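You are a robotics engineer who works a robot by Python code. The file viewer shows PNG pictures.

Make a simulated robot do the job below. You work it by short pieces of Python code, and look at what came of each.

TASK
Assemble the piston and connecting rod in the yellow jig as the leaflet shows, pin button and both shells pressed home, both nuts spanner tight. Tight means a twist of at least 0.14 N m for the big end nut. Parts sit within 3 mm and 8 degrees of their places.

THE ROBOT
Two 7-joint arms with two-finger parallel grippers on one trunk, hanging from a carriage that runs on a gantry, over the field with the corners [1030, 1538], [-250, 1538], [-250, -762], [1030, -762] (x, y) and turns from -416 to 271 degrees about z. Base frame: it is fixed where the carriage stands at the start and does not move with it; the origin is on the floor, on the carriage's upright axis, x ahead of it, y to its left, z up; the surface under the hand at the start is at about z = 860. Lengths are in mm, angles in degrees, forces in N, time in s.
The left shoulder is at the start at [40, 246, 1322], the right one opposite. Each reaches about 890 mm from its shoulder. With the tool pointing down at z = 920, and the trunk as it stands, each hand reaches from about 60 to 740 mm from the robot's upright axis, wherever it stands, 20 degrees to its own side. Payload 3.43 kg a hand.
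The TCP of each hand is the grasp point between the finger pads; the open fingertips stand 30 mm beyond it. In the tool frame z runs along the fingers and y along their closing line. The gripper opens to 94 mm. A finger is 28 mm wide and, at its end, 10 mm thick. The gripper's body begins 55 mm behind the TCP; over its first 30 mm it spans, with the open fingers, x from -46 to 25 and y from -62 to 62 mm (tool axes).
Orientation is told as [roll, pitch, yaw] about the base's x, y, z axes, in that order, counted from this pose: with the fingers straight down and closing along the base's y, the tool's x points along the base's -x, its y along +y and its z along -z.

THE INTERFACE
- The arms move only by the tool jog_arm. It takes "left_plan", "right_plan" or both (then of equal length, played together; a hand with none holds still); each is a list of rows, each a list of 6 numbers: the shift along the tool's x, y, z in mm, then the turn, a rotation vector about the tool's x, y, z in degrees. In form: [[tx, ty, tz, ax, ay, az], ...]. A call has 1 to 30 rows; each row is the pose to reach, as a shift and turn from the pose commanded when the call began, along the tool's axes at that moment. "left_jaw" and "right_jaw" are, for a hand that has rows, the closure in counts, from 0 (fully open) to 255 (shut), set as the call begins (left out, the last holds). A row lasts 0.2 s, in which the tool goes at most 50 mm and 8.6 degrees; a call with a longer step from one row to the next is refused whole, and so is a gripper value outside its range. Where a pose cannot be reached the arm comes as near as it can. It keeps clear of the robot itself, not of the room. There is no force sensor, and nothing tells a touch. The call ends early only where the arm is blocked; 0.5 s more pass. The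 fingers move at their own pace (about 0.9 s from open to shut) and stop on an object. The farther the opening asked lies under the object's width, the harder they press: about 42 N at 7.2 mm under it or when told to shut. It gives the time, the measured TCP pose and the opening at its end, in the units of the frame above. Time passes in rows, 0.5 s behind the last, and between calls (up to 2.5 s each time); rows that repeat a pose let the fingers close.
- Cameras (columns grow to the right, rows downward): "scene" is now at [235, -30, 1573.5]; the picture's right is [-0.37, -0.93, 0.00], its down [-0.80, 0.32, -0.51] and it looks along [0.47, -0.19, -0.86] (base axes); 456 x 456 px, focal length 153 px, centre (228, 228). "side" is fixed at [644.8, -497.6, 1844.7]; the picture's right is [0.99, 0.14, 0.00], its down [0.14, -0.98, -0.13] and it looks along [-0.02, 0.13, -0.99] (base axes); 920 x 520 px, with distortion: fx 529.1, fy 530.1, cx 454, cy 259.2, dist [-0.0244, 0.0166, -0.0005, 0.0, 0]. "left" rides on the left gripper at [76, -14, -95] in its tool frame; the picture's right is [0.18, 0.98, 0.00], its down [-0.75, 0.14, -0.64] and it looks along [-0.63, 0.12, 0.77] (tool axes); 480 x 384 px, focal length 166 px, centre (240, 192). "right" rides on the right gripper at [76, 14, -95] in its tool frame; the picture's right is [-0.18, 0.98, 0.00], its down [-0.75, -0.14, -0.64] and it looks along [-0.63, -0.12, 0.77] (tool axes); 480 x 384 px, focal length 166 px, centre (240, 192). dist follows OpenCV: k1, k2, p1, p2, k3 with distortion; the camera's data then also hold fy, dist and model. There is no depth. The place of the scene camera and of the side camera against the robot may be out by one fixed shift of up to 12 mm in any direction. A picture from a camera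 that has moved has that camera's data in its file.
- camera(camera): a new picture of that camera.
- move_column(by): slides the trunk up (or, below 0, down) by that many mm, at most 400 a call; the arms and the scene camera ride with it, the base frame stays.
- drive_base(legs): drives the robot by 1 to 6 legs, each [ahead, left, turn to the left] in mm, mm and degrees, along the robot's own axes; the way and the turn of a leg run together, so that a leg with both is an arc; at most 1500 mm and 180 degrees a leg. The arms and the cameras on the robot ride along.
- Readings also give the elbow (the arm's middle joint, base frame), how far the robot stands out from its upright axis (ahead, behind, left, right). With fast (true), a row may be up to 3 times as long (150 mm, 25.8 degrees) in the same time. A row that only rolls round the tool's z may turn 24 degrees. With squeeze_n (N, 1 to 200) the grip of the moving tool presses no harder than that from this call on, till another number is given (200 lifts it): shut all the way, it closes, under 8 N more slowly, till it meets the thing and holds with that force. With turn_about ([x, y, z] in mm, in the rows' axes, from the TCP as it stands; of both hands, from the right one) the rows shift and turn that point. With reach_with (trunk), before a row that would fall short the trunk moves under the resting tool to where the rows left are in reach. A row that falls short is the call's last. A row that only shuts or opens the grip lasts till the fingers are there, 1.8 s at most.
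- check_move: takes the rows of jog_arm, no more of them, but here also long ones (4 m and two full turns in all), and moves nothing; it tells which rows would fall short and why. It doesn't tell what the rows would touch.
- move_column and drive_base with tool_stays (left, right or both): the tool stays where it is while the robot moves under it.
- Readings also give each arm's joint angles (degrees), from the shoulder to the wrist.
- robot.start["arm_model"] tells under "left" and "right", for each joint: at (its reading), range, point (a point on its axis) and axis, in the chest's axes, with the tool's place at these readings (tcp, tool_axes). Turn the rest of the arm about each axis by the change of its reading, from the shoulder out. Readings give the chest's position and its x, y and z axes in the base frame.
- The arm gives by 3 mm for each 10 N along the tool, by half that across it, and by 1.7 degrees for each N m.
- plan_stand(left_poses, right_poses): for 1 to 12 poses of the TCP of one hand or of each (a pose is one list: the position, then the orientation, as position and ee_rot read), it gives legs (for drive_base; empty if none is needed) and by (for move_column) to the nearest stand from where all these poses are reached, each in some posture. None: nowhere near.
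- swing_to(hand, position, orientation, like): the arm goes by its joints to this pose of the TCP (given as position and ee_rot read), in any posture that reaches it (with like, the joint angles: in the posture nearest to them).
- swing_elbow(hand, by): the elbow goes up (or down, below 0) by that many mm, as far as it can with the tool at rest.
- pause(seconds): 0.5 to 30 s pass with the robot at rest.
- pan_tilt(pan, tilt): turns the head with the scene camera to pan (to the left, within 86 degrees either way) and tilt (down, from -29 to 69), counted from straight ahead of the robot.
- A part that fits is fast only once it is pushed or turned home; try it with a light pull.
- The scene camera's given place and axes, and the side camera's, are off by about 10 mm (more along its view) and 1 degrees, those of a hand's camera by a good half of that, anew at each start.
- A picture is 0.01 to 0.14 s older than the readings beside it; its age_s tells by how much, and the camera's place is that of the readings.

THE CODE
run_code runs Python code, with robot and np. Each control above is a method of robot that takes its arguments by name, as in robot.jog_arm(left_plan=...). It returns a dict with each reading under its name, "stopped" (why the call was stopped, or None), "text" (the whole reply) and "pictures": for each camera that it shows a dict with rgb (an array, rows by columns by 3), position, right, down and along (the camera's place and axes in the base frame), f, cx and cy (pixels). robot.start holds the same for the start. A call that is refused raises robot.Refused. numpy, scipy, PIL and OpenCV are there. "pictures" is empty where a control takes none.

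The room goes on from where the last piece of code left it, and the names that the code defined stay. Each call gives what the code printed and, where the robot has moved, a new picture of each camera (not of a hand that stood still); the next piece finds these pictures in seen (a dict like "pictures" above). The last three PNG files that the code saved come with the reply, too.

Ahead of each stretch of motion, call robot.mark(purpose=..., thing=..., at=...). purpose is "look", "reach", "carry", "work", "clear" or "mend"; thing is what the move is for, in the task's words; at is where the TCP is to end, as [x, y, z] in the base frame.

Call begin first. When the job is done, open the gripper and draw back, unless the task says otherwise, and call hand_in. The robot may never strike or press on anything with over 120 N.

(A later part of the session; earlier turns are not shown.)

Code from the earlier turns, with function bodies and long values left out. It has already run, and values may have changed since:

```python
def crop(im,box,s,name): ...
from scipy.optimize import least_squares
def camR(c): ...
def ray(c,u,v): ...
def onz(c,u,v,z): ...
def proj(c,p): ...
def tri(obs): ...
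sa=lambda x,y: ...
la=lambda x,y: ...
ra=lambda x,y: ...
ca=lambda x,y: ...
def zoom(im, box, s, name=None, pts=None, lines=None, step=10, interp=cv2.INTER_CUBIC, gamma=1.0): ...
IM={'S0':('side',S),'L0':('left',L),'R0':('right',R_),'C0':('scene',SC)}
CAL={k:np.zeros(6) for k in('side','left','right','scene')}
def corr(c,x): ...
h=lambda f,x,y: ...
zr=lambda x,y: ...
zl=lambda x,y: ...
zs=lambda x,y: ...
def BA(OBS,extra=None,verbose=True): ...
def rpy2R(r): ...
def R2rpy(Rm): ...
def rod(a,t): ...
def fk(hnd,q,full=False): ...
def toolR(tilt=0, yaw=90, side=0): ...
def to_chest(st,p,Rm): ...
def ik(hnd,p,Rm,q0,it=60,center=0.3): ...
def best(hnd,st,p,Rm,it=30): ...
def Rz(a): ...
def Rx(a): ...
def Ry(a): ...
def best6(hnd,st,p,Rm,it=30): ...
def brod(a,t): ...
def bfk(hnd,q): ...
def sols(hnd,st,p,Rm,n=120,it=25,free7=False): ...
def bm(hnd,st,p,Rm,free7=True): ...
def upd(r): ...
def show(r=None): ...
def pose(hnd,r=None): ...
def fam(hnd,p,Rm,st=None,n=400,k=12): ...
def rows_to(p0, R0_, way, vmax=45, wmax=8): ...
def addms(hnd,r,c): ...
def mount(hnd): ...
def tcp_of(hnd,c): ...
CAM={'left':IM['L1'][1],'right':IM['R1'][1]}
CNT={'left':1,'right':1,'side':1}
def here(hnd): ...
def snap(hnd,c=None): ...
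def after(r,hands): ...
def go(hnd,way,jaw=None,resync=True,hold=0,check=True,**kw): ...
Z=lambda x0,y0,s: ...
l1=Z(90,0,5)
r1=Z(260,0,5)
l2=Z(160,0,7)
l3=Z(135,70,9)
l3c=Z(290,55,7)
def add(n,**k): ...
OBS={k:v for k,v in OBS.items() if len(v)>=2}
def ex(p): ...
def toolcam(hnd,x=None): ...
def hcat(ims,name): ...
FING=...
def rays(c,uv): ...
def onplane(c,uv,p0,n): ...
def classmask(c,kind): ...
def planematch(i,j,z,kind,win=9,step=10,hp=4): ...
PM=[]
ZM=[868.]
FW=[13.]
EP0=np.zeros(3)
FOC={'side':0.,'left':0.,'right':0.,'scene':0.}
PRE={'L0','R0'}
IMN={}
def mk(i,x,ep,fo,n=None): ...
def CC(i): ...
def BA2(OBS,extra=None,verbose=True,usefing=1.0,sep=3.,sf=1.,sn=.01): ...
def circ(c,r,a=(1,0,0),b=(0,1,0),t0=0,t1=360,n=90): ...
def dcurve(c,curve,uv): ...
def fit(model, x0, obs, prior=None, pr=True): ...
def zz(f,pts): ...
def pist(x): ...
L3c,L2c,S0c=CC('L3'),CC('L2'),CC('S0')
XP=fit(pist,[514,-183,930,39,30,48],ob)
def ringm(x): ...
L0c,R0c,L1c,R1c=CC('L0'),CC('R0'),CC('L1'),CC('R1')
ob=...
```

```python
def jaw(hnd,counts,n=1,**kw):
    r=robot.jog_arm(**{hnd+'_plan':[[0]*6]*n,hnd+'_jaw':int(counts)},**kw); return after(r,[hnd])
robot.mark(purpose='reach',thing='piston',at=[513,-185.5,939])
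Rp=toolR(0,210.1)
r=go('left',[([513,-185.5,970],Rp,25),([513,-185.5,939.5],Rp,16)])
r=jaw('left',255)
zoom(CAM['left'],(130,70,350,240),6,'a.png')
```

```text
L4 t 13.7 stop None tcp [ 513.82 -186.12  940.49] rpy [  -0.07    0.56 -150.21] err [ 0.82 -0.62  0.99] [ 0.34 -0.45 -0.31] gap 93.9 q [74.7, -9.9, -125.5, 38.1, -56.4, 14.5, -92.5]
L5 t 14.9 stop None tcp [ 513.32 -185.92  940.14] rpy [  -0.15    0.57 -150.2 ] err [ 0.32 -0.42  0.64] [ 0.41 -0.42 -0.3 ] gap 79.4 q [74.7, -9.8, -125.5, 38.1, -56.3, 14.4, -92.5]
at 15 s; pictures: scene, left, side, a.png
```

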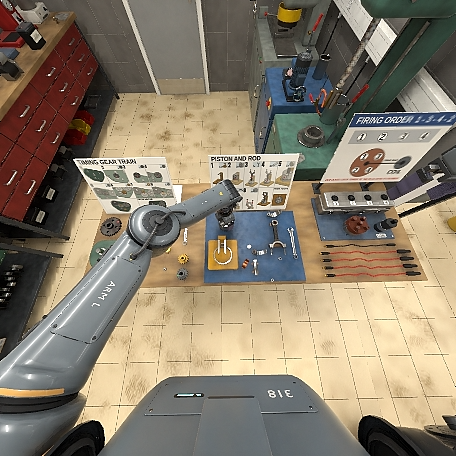

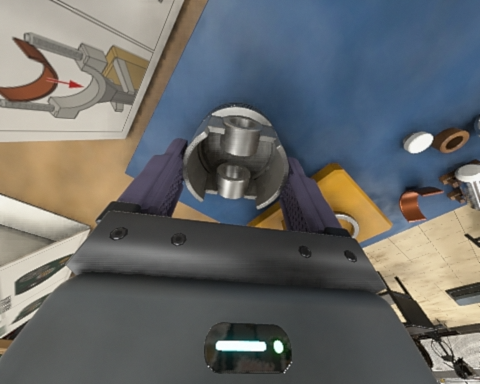

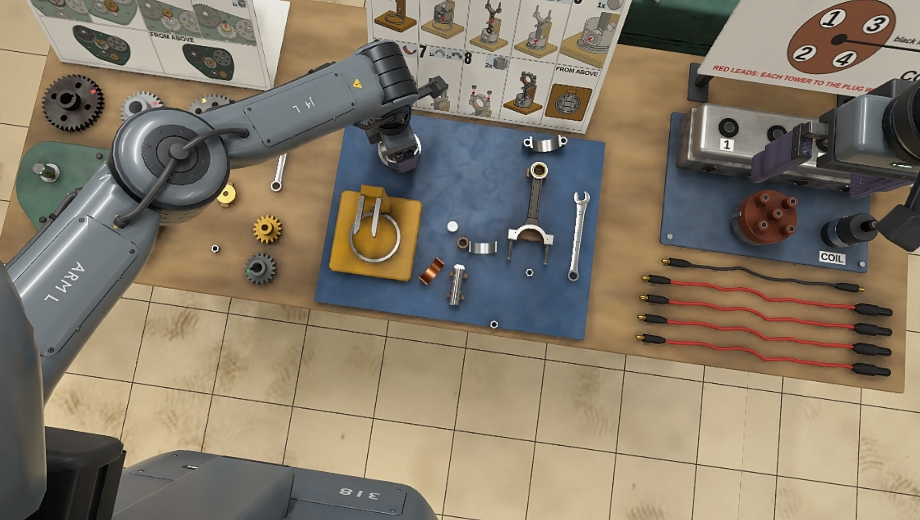

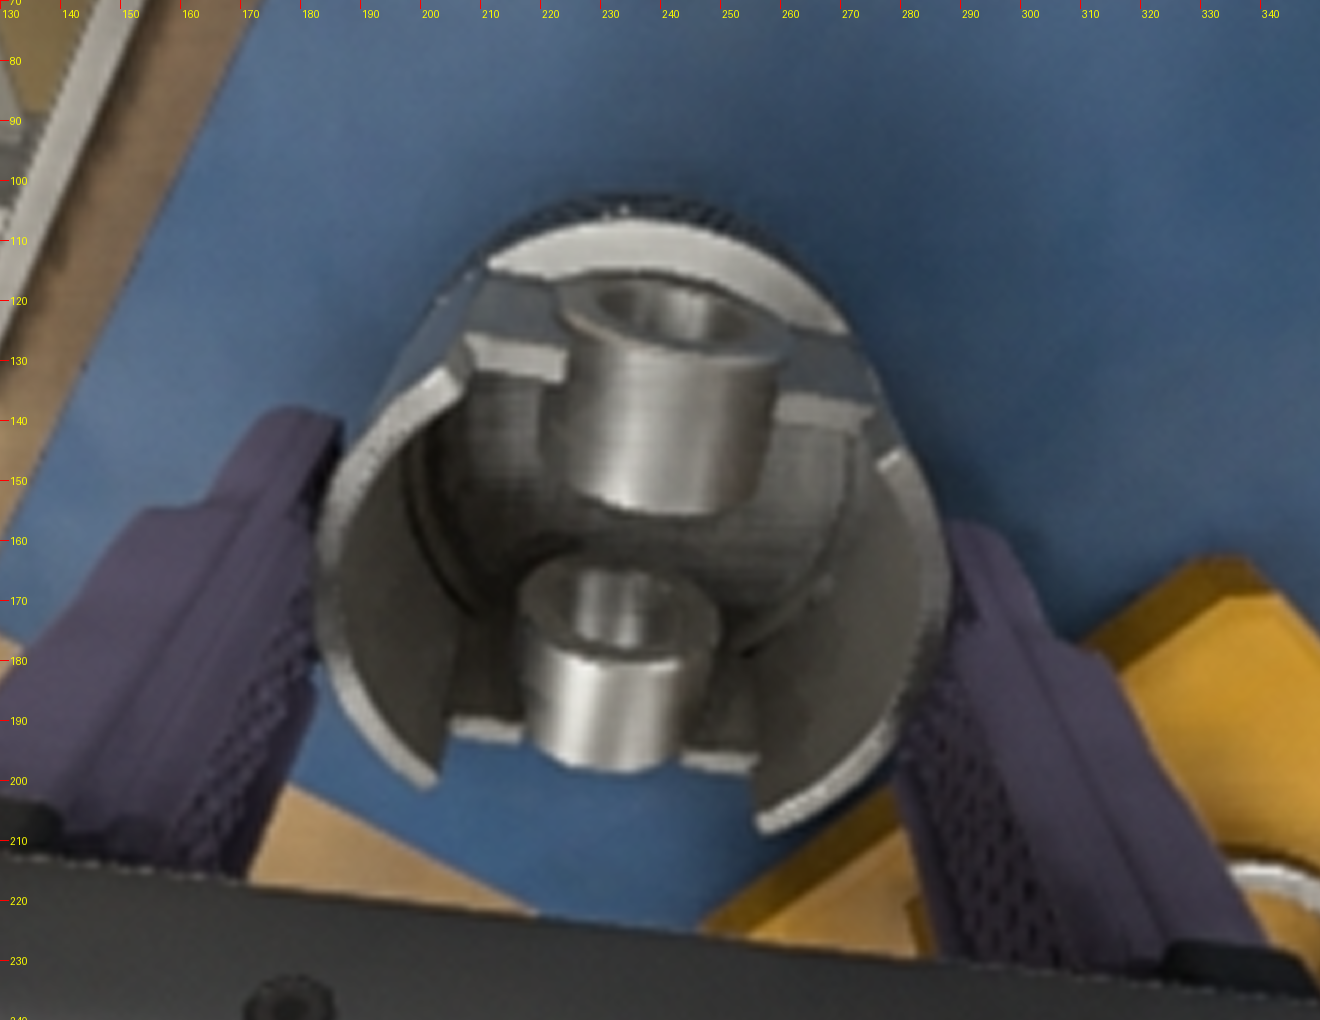

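```python
l5=Z(130,70,6); L5c=CC('L5')
def pist2(x):
    m=pist(x[:6]); cx,cy,z,R,yaw,ha,dz,rb,ri,yi,yo=x
    a=np.array([np.cos(np.radians(yaw)),np.sin(np.radians(yaw)),0]); b=np.array([-a[1],a[0],0]); c=np.array([cx,cy,z-dz]); up=(0,0,1)
    m.update(no=circ(c+a*yo,rb,b,up),noi=circ(c+a*yo,ri,b,up),ni=circ(c+a*yi,rb,b,up),fi=circ(c-a*yi,rb,b,up),fii=circ(c-a*yi,ri,b,up),fo=circ(c-a*yo,rb,b,up))
    return m
ob5=[(L5c,'rim',zz(l5,[(385,405),(335,470),(316,550),(320,640),(350,712),(390,762),(930,500),(951,580),(935,660),(890,740),(830,800)])),
(L5c,'e1',[l5(445,365)]),(L5c,'e2',[l5(428,790)]),(L5c,'e4',[l5(900,448)]),(L5c,'e3',[l5(765,835)]),
(L5c,'no',zz(l5,[(560,310),(600,338),(680,358),(750,362),(785,345)])),(L5c,'noi',zz(l5,[(596,300),(630,325),(690,338),(740,335),(750,318),(700,290),(630,282)])),
(L5c,'ni',zz(l5,[(580,490),(630,509),(690,514),(735,503)])),
(L5c,'fi',zz(l5,[(520,600),(550,568),(610,555),(680,580),(717,625),(680,660),(620,659),(560,645)])),(L5c,'fo',zz(l5,[(555,758),(610,772),(660,767)]))]
ob3=[(L3c,'rim',zz(l3,[(640,298),(585,365),(550,450),(542,530),(552,620),(585,705),(625,762),(1215,400),(1243,480),(1247,560),(1230,640),(1190,725),(1130,795)])),
(L3c,'e1',[l3(703,250)]),(L3c,'e2',[l3(658,792)]),(L3c,'e4',[l3(1180,342)]),(L3c,'e3',[l3(1052,856)]),
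(L3c,'no',zz(l3,[(830,208),(880,238),(950,257),(1030,258)])),(L3c,'ni',zz(l3,[(810,400),(860,435),(940,450),(1010,450)])),
(L3c,'fi',zz(l3,[(790,570),(860,555),(950,577),(880,643),(815,630)])),(L3c,'fo',zz(l3,[(810,780),(880,796),(935,790)]))]
x0=[513,-185.5,927,40,30,51,25,15,10,12,30]
XP5=fit(pist2,x0,ob5,prior=lambda x:[(x[3]-40)/.05]); XP3=fit(pist2,x0,ob3,prior=lambda x:[(x[3]-40)/.05,x[8]-10]); XP=fit(pist2,x0,ob3+ob5)
m=pist2(XP5); zoom(L5c,(160,85,310,220),8,'a.png',lines=[proj(L5c,v) for k,v in m.items() if np.ndim(v)==2])
pL,RL=here('left'); print('in hand',RL.T@(XP5[:3]-pL))
def jig(x):
    cx,cy,yaw,zb,hx,yb,yf,zt,px,py0,py1,gi,go_,yt,zp=x; Q=Rz(yaw); T=lambda p:np.array(p,float)@Q.T+[cx,cy,0]
    return dict(bL=T([[-hx,yf,zb],[-hx,yb,zb]]),bR=T([[hx,yf,zb],[hx,yb,zb]]),bF=T([[-hx,yf,zb],[hx,yf,zb]]),bB=T([[-hx,yb,zb],[hx,yb,zb]]),
      post=T([[-px,py0,zt],[px,py0,zt],[px,py1,zt],[-px,py1,zt],[-px,py0,zt]]),postb=T([[-px,py0,zb],[px,py0,zb],[px,py1,zb],[-px,py1,zb],[-px,py0,zb]]),
      pLi=T([[-gi,py0,zp],[-gi,yt,zp]]),pLo=T([[-go_,py0,zp],[-go_,yt,zp]]),pRi=T([[gi,py0,zp],[gi,yt,zp]]),pRo=T([[go_,py0,zp],[go_,yt,zp]]))
for nm,o in dict(pb1=[(L0c,*zl(775,476)),(L2c,*l2(580,876))],pbBR=[(L0c,*zl(813,617)),(L2c,*l2(580,876)),(R1c,*r1(839,231)),(S0c,*zs(490,655))],pbBL=[(L0c,*zl(775,476)),(R0c,*zr(648,381)),(L3c,*l3(1237,1030))]).items(): print(nm,tri(o))
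```

```text
x [ 512.54 -186.17  928.84   40.     30.21   51.08   26.53   15.39   10.19   12.41   32.99] sd [0.2  0.18 0.34 0.05 0.24 0.32 0.43 0.24 0.24 0.18 0.17] rms [0.41, 0.38, 0.24, 0.61, 0.46, 0.84, 0.27, 0.22, 0.52, 0.36]
x [ 513.6  -185.13  929.14   40.     30.19   51.01   26.61   14.66   10.     12.35   33.03] sd [0.21 0.17 0.57 0.05 0.36 0.42 0.83 0.51 1.   0.23 0.25] rms [0.28, 0.68, 0.3, 0.19, 0.27, 0.5, 0.43, 0.37, 0.17]
x [ 515.27 -184.02  933.79   38.42   30.24   51.18   25.11   14.54    9.72   11.89   31.56] sd [0.26 0.2  0.6  0.2  0.19 0.26 0.36 0.2  0.21 0.14 0.17] rms [0.58, 0.27, 0.52, 0.21, 0.53, 0.69, 0.66, 0.41, 0.21, 0.54, 0.65, 0.41, 0.92, 0.32, 1.04, 0.19, 0.17, 0.52, 0.31]
in hand [-0.91 -0.15 11.29]
pb1 (array([ 493.81, -296.65,  867.41]), [array([6. , 5.8]), array([5. , 3.5])])
pbBR (array([ 513.24, -291.5 ,  892.38]), [array([-0.8, -0.6]), array([-0.3, -0.8]), array([-0.2,  0. ]), array([-0.3, -0.6])])
pbBL (array([ 479.13, -290.47,  891.08]), [array([ 0.2, -0.3]), array([0. , 0.2]), array([0.3, 0.2])])
at 15 s; pictures: a.png
```

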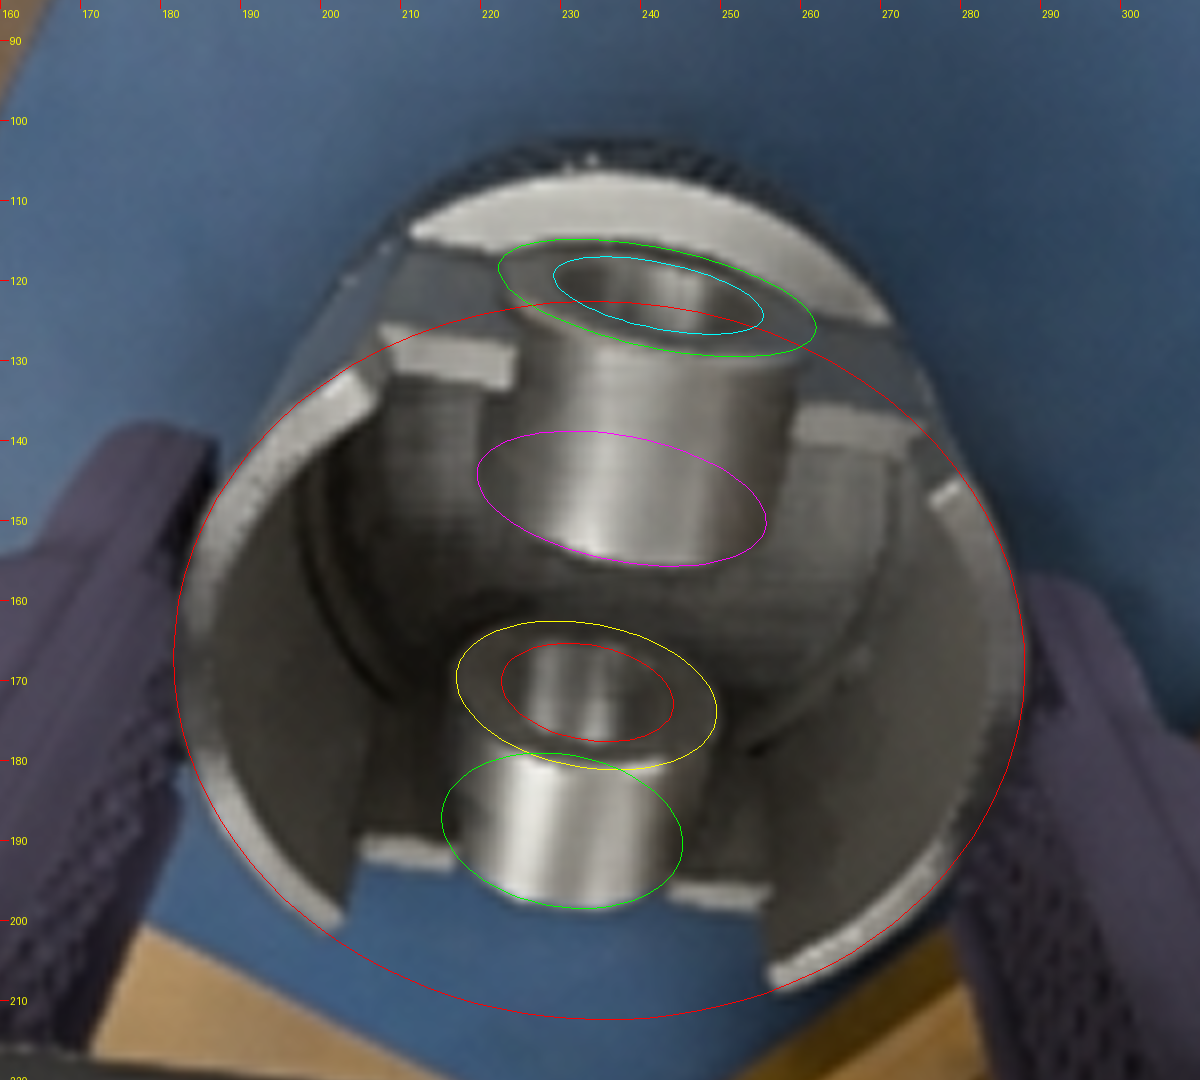

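```python
PIST_IN=RL.T@(XP5[:3]-pL); PIST_AX=RL.T@np.array([np.cos(np.radians(XP5[4])),np.sin(np.radians(XP5[4])),0]); PIST_UP=RL.T@np.array([0,0,1.])
print(PIST_IN,PIST_AX,PIST_UP)
robot.mark(purpose='carry',thing='piston',at=[496,-357,964])
r=go('left',[([515,-187,960],toolR(0,210),20),([535,-200,990],toolR(0,216),40),([595,-260,995],toolR(0,235),45),([605,-350,995],toolR(0,255),45),([585,-405,992],toolR(0,266),45),([545,-418,988],toolR(0,270),42),([497,-405,984],toolR(0,270),25)])
zoom(CAM['left'],(130,0,350,240),5,'a.png')
```

```text
[-0.91 -0.15 11.29] [ 1.   -0.01  0.01] [ 0.01 -0.   -1.  ]
L6 t 18.2 stop None tcp [ 495.89 -405.62  985.61] rpy [ -0.07  -0.19 -89.94] err [-1.11 -0.62  1.61] [-0.19  0.07  0.06] gap 79.4 q [75.9, 12.4, -111.4, 102.7, -69.1, -18.5, 0.0]
at 18 s; pictures: scene, left, side, a.png
```

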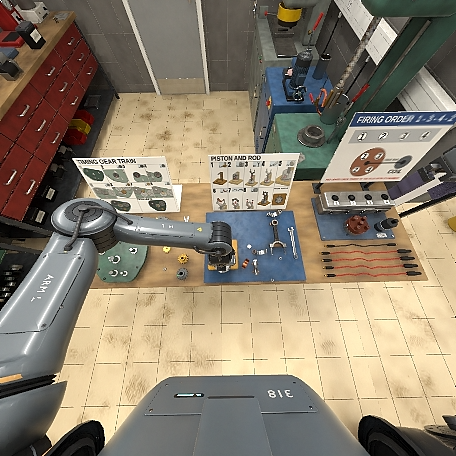

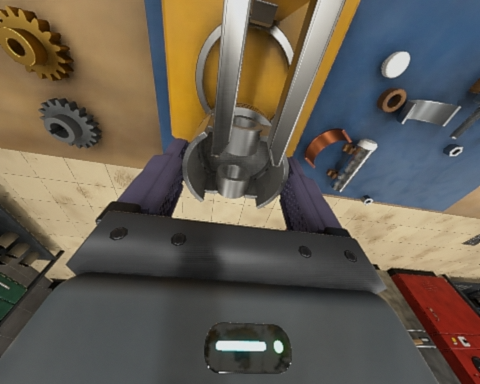

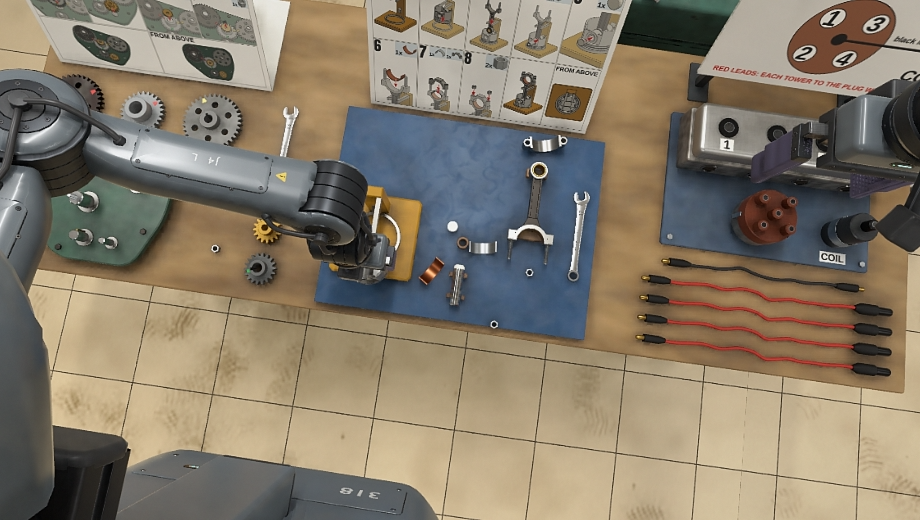

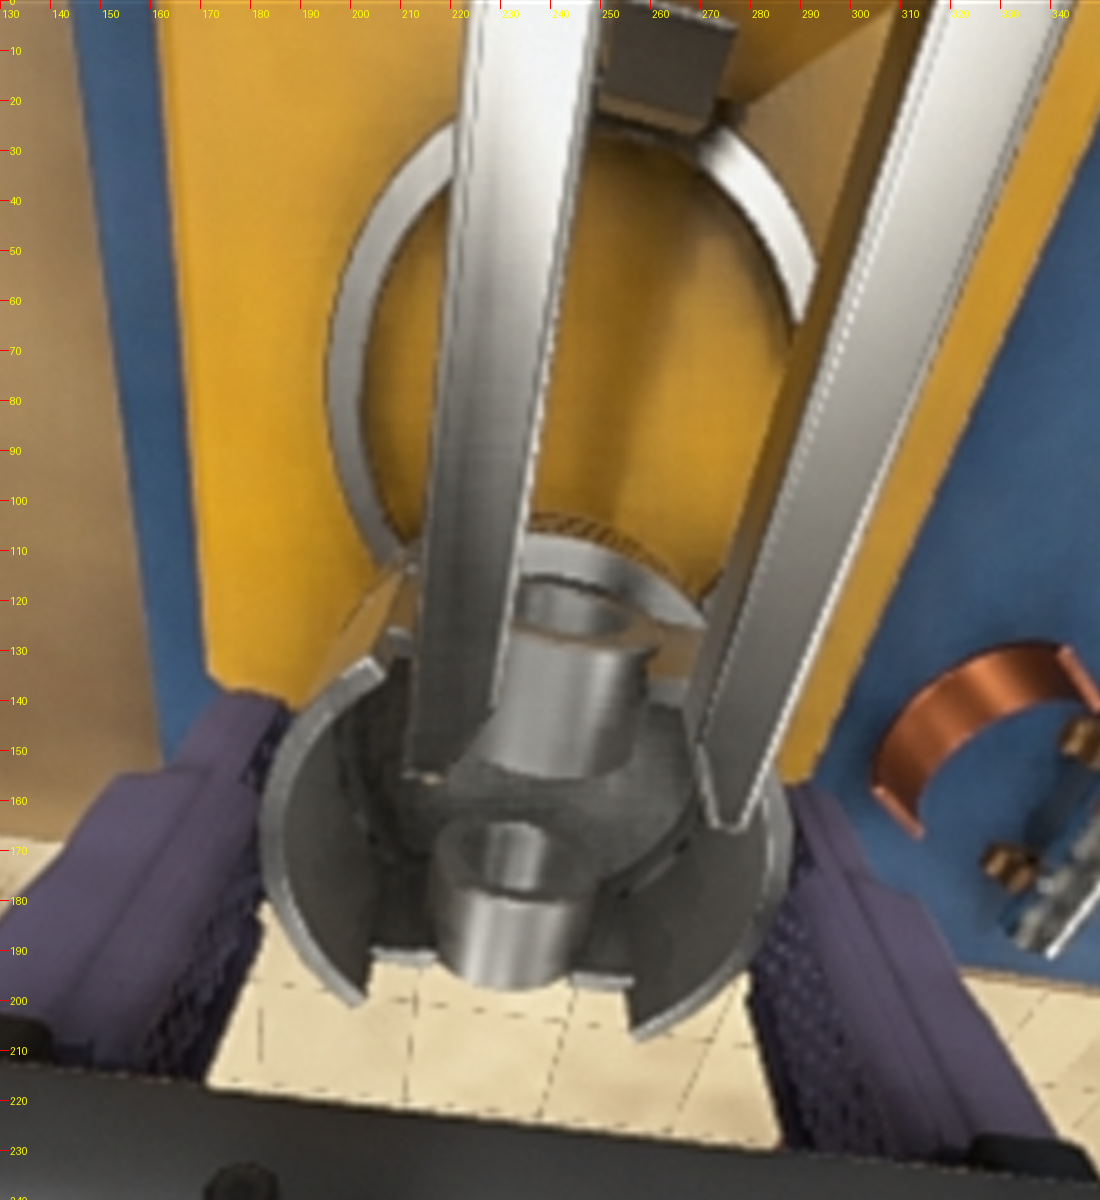

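```python
zoom(IM['L6'][1],(295,30,480,215),7,'a.png')
zoom(IM['L6'][1],(185,0,325,175),8,'b.png',gamma=.8)
hcat([zoom(IM['L4'][1],(390,110,480,200),8),zoom(IM['L4'][1],(100,120,180,210),8)],'c.png')
```

```text
at 18 s; pictures: a.png, b.png, c.png
```

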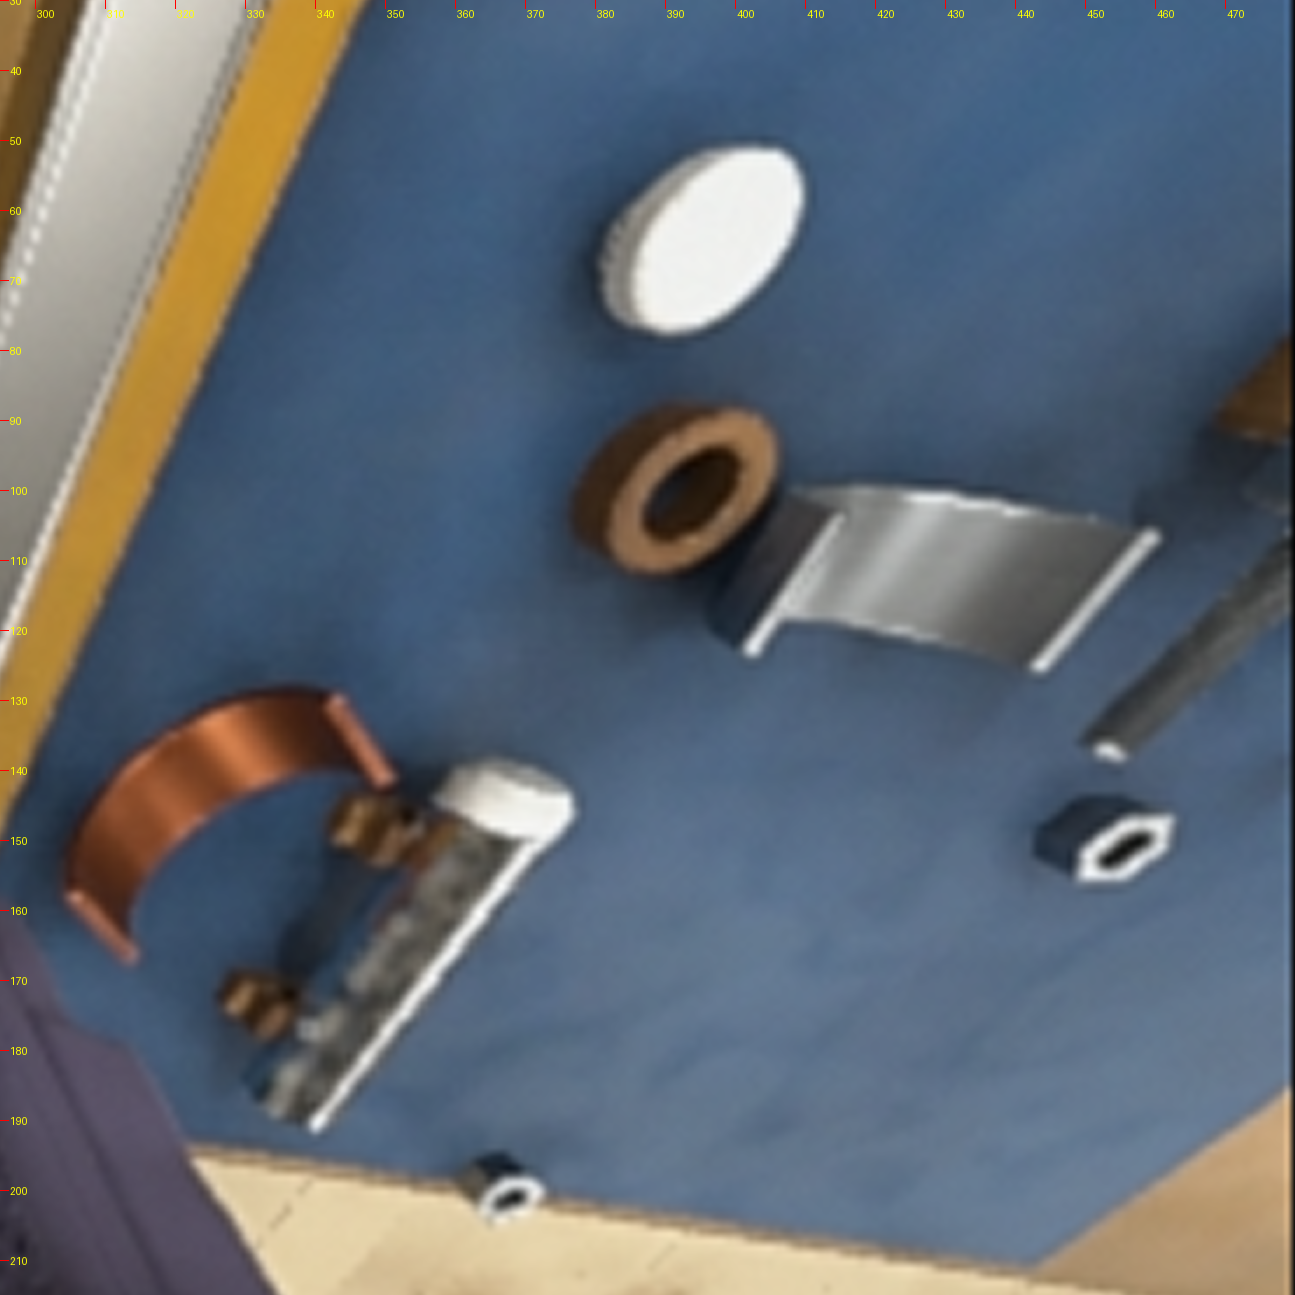

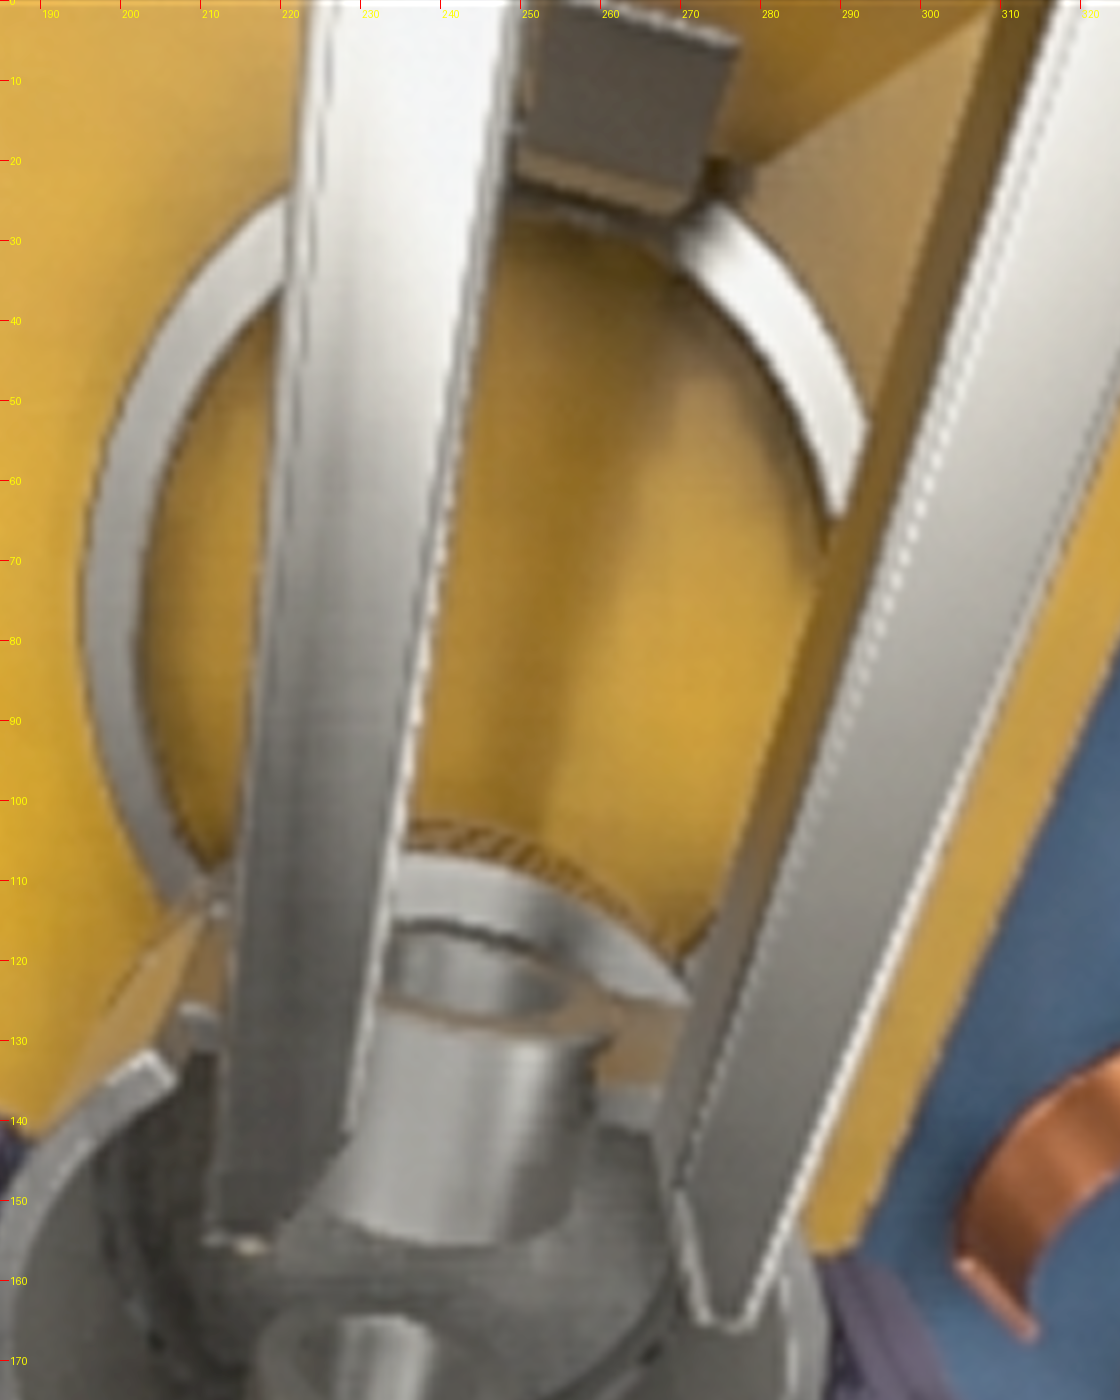

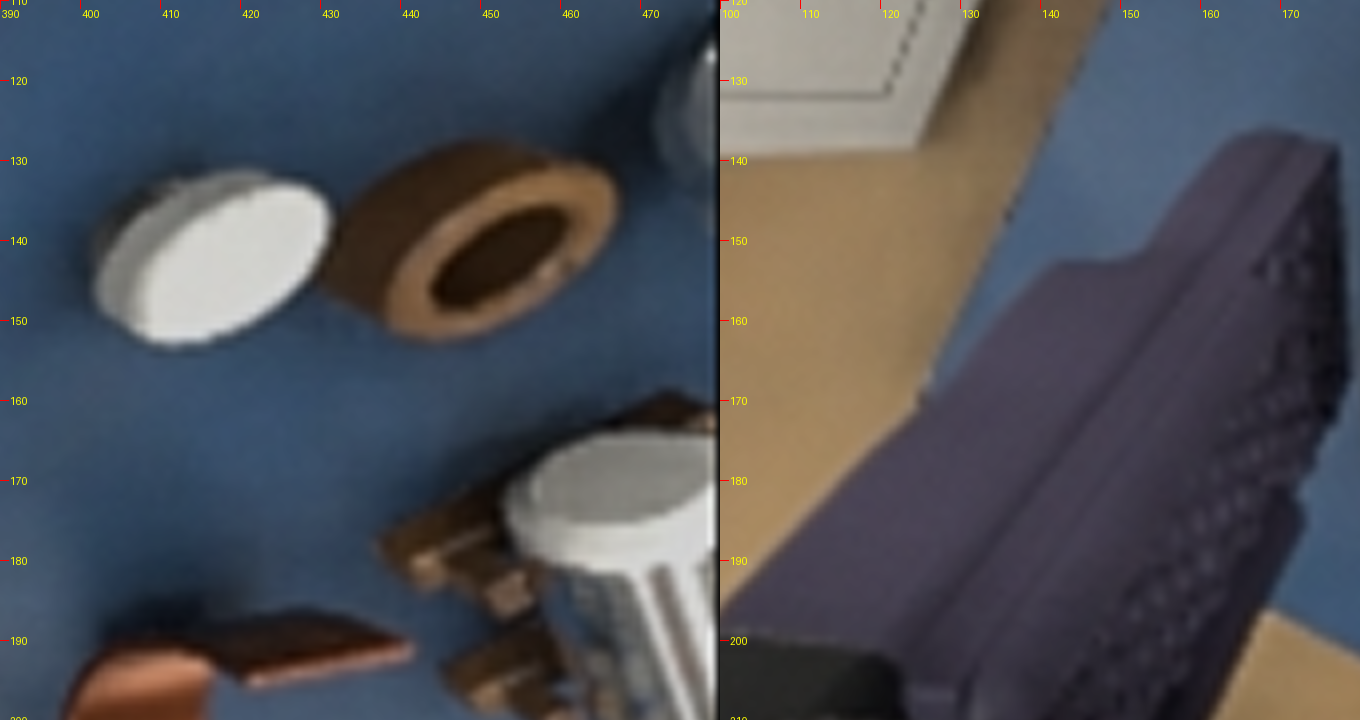

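```python
l6=Z(295,30,7); l6b=Z(185,0,8); l4=Z(390,110,8)
add('button',L6=l6(717,241),L4=l4(232,264)); add('ring',L6=l6(693,491),L4=l4(501,254))
add('nut2',L6=l6(1125,849)); add('nut1',L6=l6(511,1198)); add('matFR',L6=l6(1035,1269)); add('boltL',L6=l6(1109,751))
add('prongL',L6=l6b(205,1243)); add('prongR',L6=l6b(748,1331))
add('ag1',L6=l6(751,654),S0=h(sa,639,646),L1=l1(559,259)); OBS.pop('ag1')
add('cuA',L6=l6(133,959),L3=l3c(703,897),L2=l2(1073,308));OBS.pop('cuA')
PP=BA2(OBS,ex,sf=.01,sn=0.5)
```

```text
L0 rms 0.5 [-0.09  0.09] [('postBL', [-1.5, -0.0]), ('ring', [0.5, 1.0])]
L1 rms 0.28 [-0.02 -0.05] [('postBR', [-1.1, -0.5])]
L2 rms 0.35 [-0.22  0.14] []
L3 rms 0.23 [0.05 0.22] []
L4 rms 0.07 [ 0.   -0.09] []
L6 rms 0.09 [ 0.   -0.04] []
R0 rms 0.36 [0.   0.08] [('postFR', [-1.2, -0.1])]
R1 rms 0.24 [-0.03  0.02] [('matBL', [-0.8, -0.0])]
S0 rms 0.21 [-0.    0.09] []
L1 S0 mat [-0.12  0.02] [0.39 0.4 ];L1 L2 mat [ 0.06 -0.1 ] [0.17 0.53];L2 S0 mat [ 0.01 -0.05] [0.17 0.15];L3 R0 floor [-0.07 -0.16] [0.07 0.15];L3 R0 mat [-0.42 -0.32] [0.15 0.06];R0 S0 floor [ 0.13 -0.01] [0.52 0.94];R0 L2 floor [-0.    0.01] [0.24 0.25];R1 S0 mat [ 0.11 -0.49] [0.54 0.61];left fingers [ 0.24  0.21 -0.18  0.44  0.12 -0.07 -0.77  0.04]
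right fingers [-0.06 -0.02  0.26 -0.08 -0.1   0.21 -0.35 -0.26]
cost 98.34832515226867 {'side': array([ 0.45,  4.39,  3.22, -0.16,  0.96, -0.32]), 'left': array([ 2.94,  2.67,  4.25, -0.54,  0.38,  0.2 ]), 'right': array([-3.79,  0.33,  4.25, -0.06,  0.7 ,  0.1 ]), 'scene': array([-0.,  0.,  0.,  0., -0.,  0.])} [869.19  13.26  29.97   0.63   0.64   0.02   0.    -0.    -0.  ]
sd [1.62 1.42 1.38 0.11 0.12 0.14 0.29 0.34 0.55 0.07 0.08 0.1  0.36 0.48 0.58 0.16 0.11 0.1  0.9  0.17 0.3  0.87 0.75 0.1  0.01 0.01 0.01]
{'L0': array([-0.03, -0.  , -0.46, -0.03, -0.03,  0.02]), 'L1': array([ 0.37, -0.06, -0.05, -0.01,  0.01,  0.03]), 'L2': array([-0.41, -0.4 , -0.08,  0.04, -0.02,  0.09]), 'L3': array([ 0.17,  0.51,  0.45, -0.01,  0.04,  0.01]), 'L4': array([ 0.01, -0.58, -0.11,  0.03,  0.01, -0.03]), 'L6': array([ 0.2 , -0.68, -0.02,  0.04,  0.02, -0.12]), 'R0': array([ 0.13,  0.63, -0.15, -0.16,  0.02,  0.02]), 'R1': array([ 0.24, -0.21, -0.17,  0.09,  0.01, -0.01]), 'S0': array([ 0.  ,  0.02,  0.01, -0.  ,  0.01, -0.  ])}
{'matBL': [401.5, -108.7, 869.2], 'matFL': [401.6, -485.7, 869.2], 'matFR': [899.5, -485.3, 869.2], 'postBL': [478.0, -291.4, 1003.1], 'postBR': [513.6, -290.9, 1003.0], 'postFL': [478.4, -308.2, 1003.1], 'postFR': [514.1, -309.2, 1003.3], 'prongL': [479.1, -374.2, 1004.6], 'prongR': [514.0, -374.0, 1004.7], 'button': [632.7, -315.2, 883.5], 'ring': [655.5, -341.9, 880.8], 'nut1': [732.3, -480.8, 878.8], 'nut2': [784.1, -378.7, 878.8], 'small': [775.1, -191.9, 903.0], 'spring': [864.8, -372.8, 877.9], 'leafTL': [440.9, 55.9, 1124.6], 'matBR': [899.2, -107.8, 869.2], 'capL': [747.1, -142.9, 902.8], 'capR': [813.1, -129.7, 903.8], 'boltL': [741.6, -361.3, 893.5], 'boltR': [809.0, -360.7, 892.2]}
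at 18 s; pictures: none, as the robot has not moved
```

```python
L6c=CC('L6');L2c,S0c,L1c,R0c,L0c=[CC(i) for i in('L2','S0','L1','R0','L0')]
ob6=[(L6c,'o',zz(l6b,[(280,192),(220,245),(165,320),(120,410),(90,510),(80,610),(88,720),(120,820),(160,895),(740,220),(800,295),(850,380)])),
(L6c,'i',zz(l6b,[(270,292),(215,355),(170,440),(143,540),(135,640),(147,750),(180,830),(700,280),(760,360),(810,455)]))]
obo=[(L2c,'o',zz(l2,[(668,850),(690,770),(740,700),(810,655),(880,643),(950,660),(1005,710),(1030,790),(1022,870)])),
(S0c,'o',zz(zs,[(201,880),(226,975),(290,1044),(375,1065),(460,1044),(529,980),(560,880),(534,785),(480,731)])),
(L1c,'o',zz(l1,[(832,300),(850,215),(900,165),(945,156),(995,175),(1028,225),(850,370),(880,405)])),
(R0c,'o',zz(zr,[(197,520),(217,440),(271,361),(346,310),(415,299),(490,322),(539,371),(216,629),(271,684),(340,698),(420,683),(489,634)]))]
XR=fit(ringm,[496,-357,895,46,41],ob6+obo); XR6=fit(ringm,XR,ob6,prior=lambda x:[(x[2]-XR[2])/.3])
for nm,pts_ in dict(Lo=[(308,0),(272,500),(232,950),(212,1200)],Li=[(522,0),(440,570),(395,900),(355,1130)],Ri=[(1050,0),(890,560),(750,1000),(680,1190)],Ro=[(1120,410),(960,830),(800,1220)]).items():
    print(nm,[onz(L6c,*l6b(*p),1004.5).round(1).tolist() for p in pts_])
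l6a=Z(130,0,5)
obp=[(L6c,'rim',zz(l6a,[(310,712),(272,770),(261,830),(270,890),(295,945),(330,985),(791,850),(778,905),(745,960),(690,1010)])),(L6c,'e1',[l6a(366,657)]),(L6c,'e2',[l6a(359,1007)]),(L6c,'e3',[l6a(638,1043)]),
(L6c,'ni',zz(l6a,[(490,765),(550,778),(605,775)])),(L6c,'fo',zz(l6a,[(470,980),(515,990),(555,986)])),(L6c,'no',zz(l6a,[(520,637),(570,647),(625,652)]))]
x=fit(pist2,[496,-405,974,40,90,*XP5[5:]],obp,prior=lambda x:[(x[3]-40)/.05,*((x[5:]-XP5[5:])/.1)])
pL,RL=here('left'); print(RL.T@(x[:3]-pL),PIST_IN,R2rpy(RL))
```

```text
x [ 496.23 -357.85  895.93   46.22   40.51] sd [0.11 0.12 0.61 0.11 0.14] rms [0.4, 0.24, 0.21, 0.58, 0.62, 0.48]
x [ 496.4  -358.26  895.93   46.45   40.77] sd [0.14 0.21 0.3  0.19 0.19] rms [0.24, 0.34]
Lo [[479.0, -323.4, 1004.5], [479.2, -338.2, 1004.5], [479.1, -357.5, 1004.5], [479.2, -372.1, 1004.5]]
Li [[486.8, -321.9, 1004.5], [487.0, -339.3, 1004.5], [487.3, -353.4, 1004.5], [487.0, -366.2, 1004.5]]
Ri [[505.9, -318.3, 1004.5], [506.9, -335.1, 1004.5], [507.2, -354.9, 1004.5], [506.8, -366.3, 1004.5]]
Ro [[514.4, -328.4, 1004.5], [514.8, -344.9, 1004.5], [514.6, -366.9, 1004.5]]
x [ 496.38 -407.4   973.42   40.01   91.2    51.08   26.51   15.42   10.19   12.4    32.95] sd [0.1  0.22 0.31 0.05 0.28 0.1  0.1  0.1  0.1  0.09 0.1 ] rms [0.31, 0.44, 0.15, 0.44, 0.18, 0.43, 0.32]
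[-1.74  0.5  12.19] [-0.91 -0.15 11.29] [ -0.07  -0.19 -89.94]
at 18 s; pictures: none, as the robot has not moved
```

```python
def frame(ax_x,ax_z):
    z=np.array(ax_z,float);z/=np.linalg.norm(z);x=np.array(ax_x,float);x-=z*(x@z);x/=np.linalg.norm(x);return np.c_[x,np.cross(z,x),z]
def tool_for(pin_,Rin,pw,Rw):
    Rt=Rw@Rin.T; return np.array(pw,float)-Rt@pin_,Rt
JIG=np.array([496.4,-358.0,891.5])
Rin=frame(Rz(-0.4)@PIST_AX,PIST_UP); pin_=np.array([-1.2,0.1,11.6])-60*PIST_UP
Rw=frame([0,1,0],[0,0,1])
pt,Rt=tool_for(pin_,Rin,JIG+[0,0,9],Rw); print(pt,R2rpy(Rt))
r=go('left',[(pt+[0,-12,5],Rt,25),(pt,Rt,10)])
pL,RL=here('left'); print('bottom',pL+RL@pin_, RL@Rin)
c=CC('L%d'%CNT['left']); b=pL+RL@pin_
zoom(c,(160,40,320,220),6,'a.png',lines=[proj(c,circ(XR[:3],40.7)),proj(c,circ(XR[:3],46.4)),proj(c,circ(b,40)),proj(c,circ(b+[0,0,60],40))]); zoom(c,(160,40,320,220),6,'b.png')
```

```text
[ 496.35 -356.92  972.11] [ -0.15   0.57 -90.81]
L7 t 19.3 stop None tcp [ 496.97 -356.07  971.63] rpy [ -0.24   0.24 -90.74] err [ 0.63  0.84 -0.48] [-0.33  0.1   0.07] gap 79.4 q [75.8, 11.2, -111.5, 92.6, -66.4, -15.3, -9.4]
bottom [ 496.91 -357.57  900.03] [[-0.   -1.    0.  ]
 [ 1.   -0.    0.01]
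 [-0.01  0.    1.  ]]
at 19 s; pictures: scene, left, side, a.png, b.png
```

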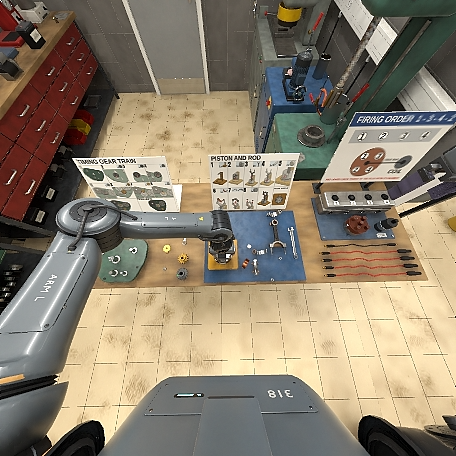

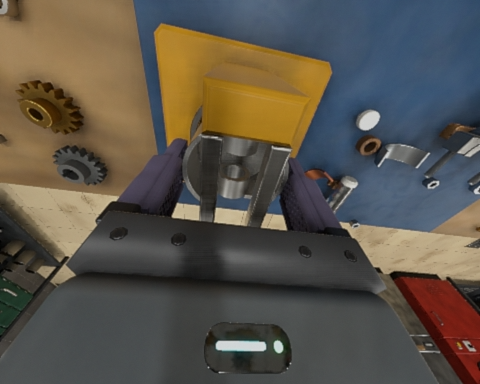

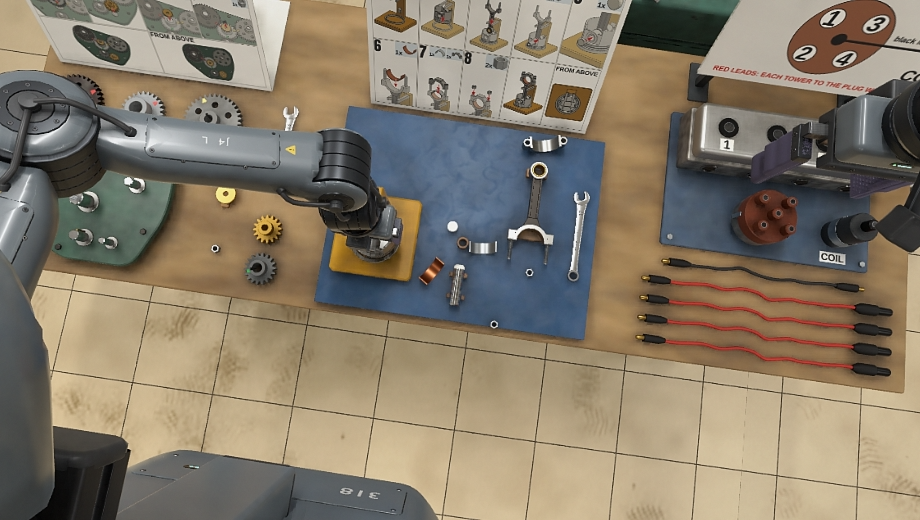

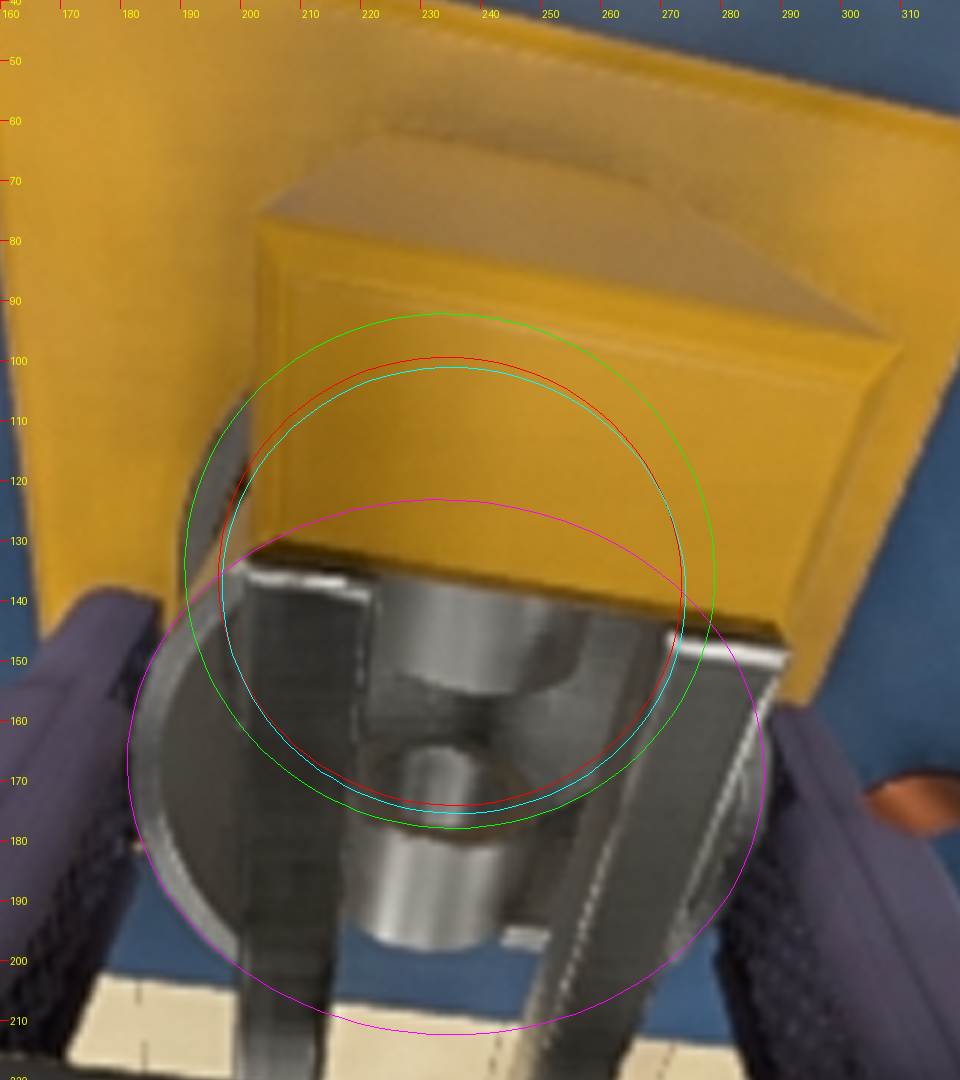

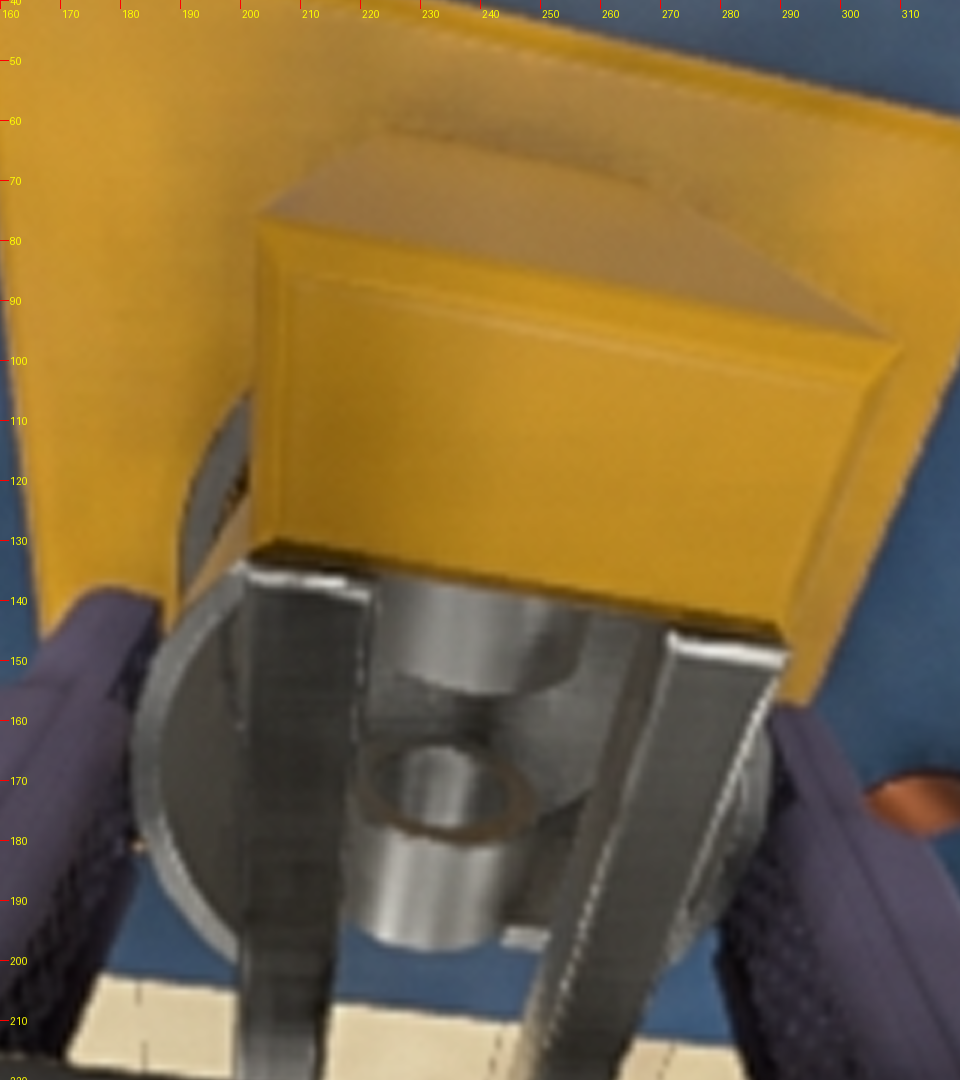

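```python
l7=Z(160,40,6); L7c=CC('L7')
for nm,pts_ in dict(Lo=[(243,600),(240,800),(238,1040)],Li=[(372,610),(352,800),(328,1040)],Ri=[(668,650),(620,800),(555,1000)],Ro=[(785,670),(735,800),(655,1000)]).items():
    print(nm,[onz(L7c,*l7(*p),1004.5).round(1).tolist() for p in pts_])
for p in[(179,560),(183,510),(205,450),(240,402)]:
    q=onz(L7c,*l7(*p),895.9); print(q,np.linalg.norm(q[:2]-JIG[:2]))
print([onz(L7c,*l7(*p),1003).round(1).tolist() for p in[(256,212),(905,347)]])
zoom(L7c,(295,90,480,240),7,'a.png',pts=proj(L7c,[PP[k] for k in('button','ring','nut1','nut2','boltL','boltR')]))
```

```text
Lo [[477.8, -312.1, 1004.5], [477.9, -327.4, 1004.5], [478.3, -353.3, 1004.5]]
Li [[485.9, -311.4, 1004.5], [486.0, -326.0, 1004.5], [486.2, -352.0, 1004.5]]
Ri [[505.2, -310.8, 1004.5], [505.2, -322.7, 1004.5], [505.1, -343.6, 1004.5]]
Ro [[513.3, -310.8, 1004.5], [513.5, -321.2, 1004.5], [513.6, -342.1, 1004.5]]
[ 448.85 -356.19  895.9 ] 47.58905134814671
[ 449.66 -347.58  895.9 ] 47.89156769407274
[ 453.27 -337.45  895.9 ] 47.77493122480866
[ 458.63 -329.41  895.9 ] 47.36976854974189
[[477.8, -291.9, 1003.0], [513.3, -291.9, 1003.0]]
at 19 s; pictures: a.png
```

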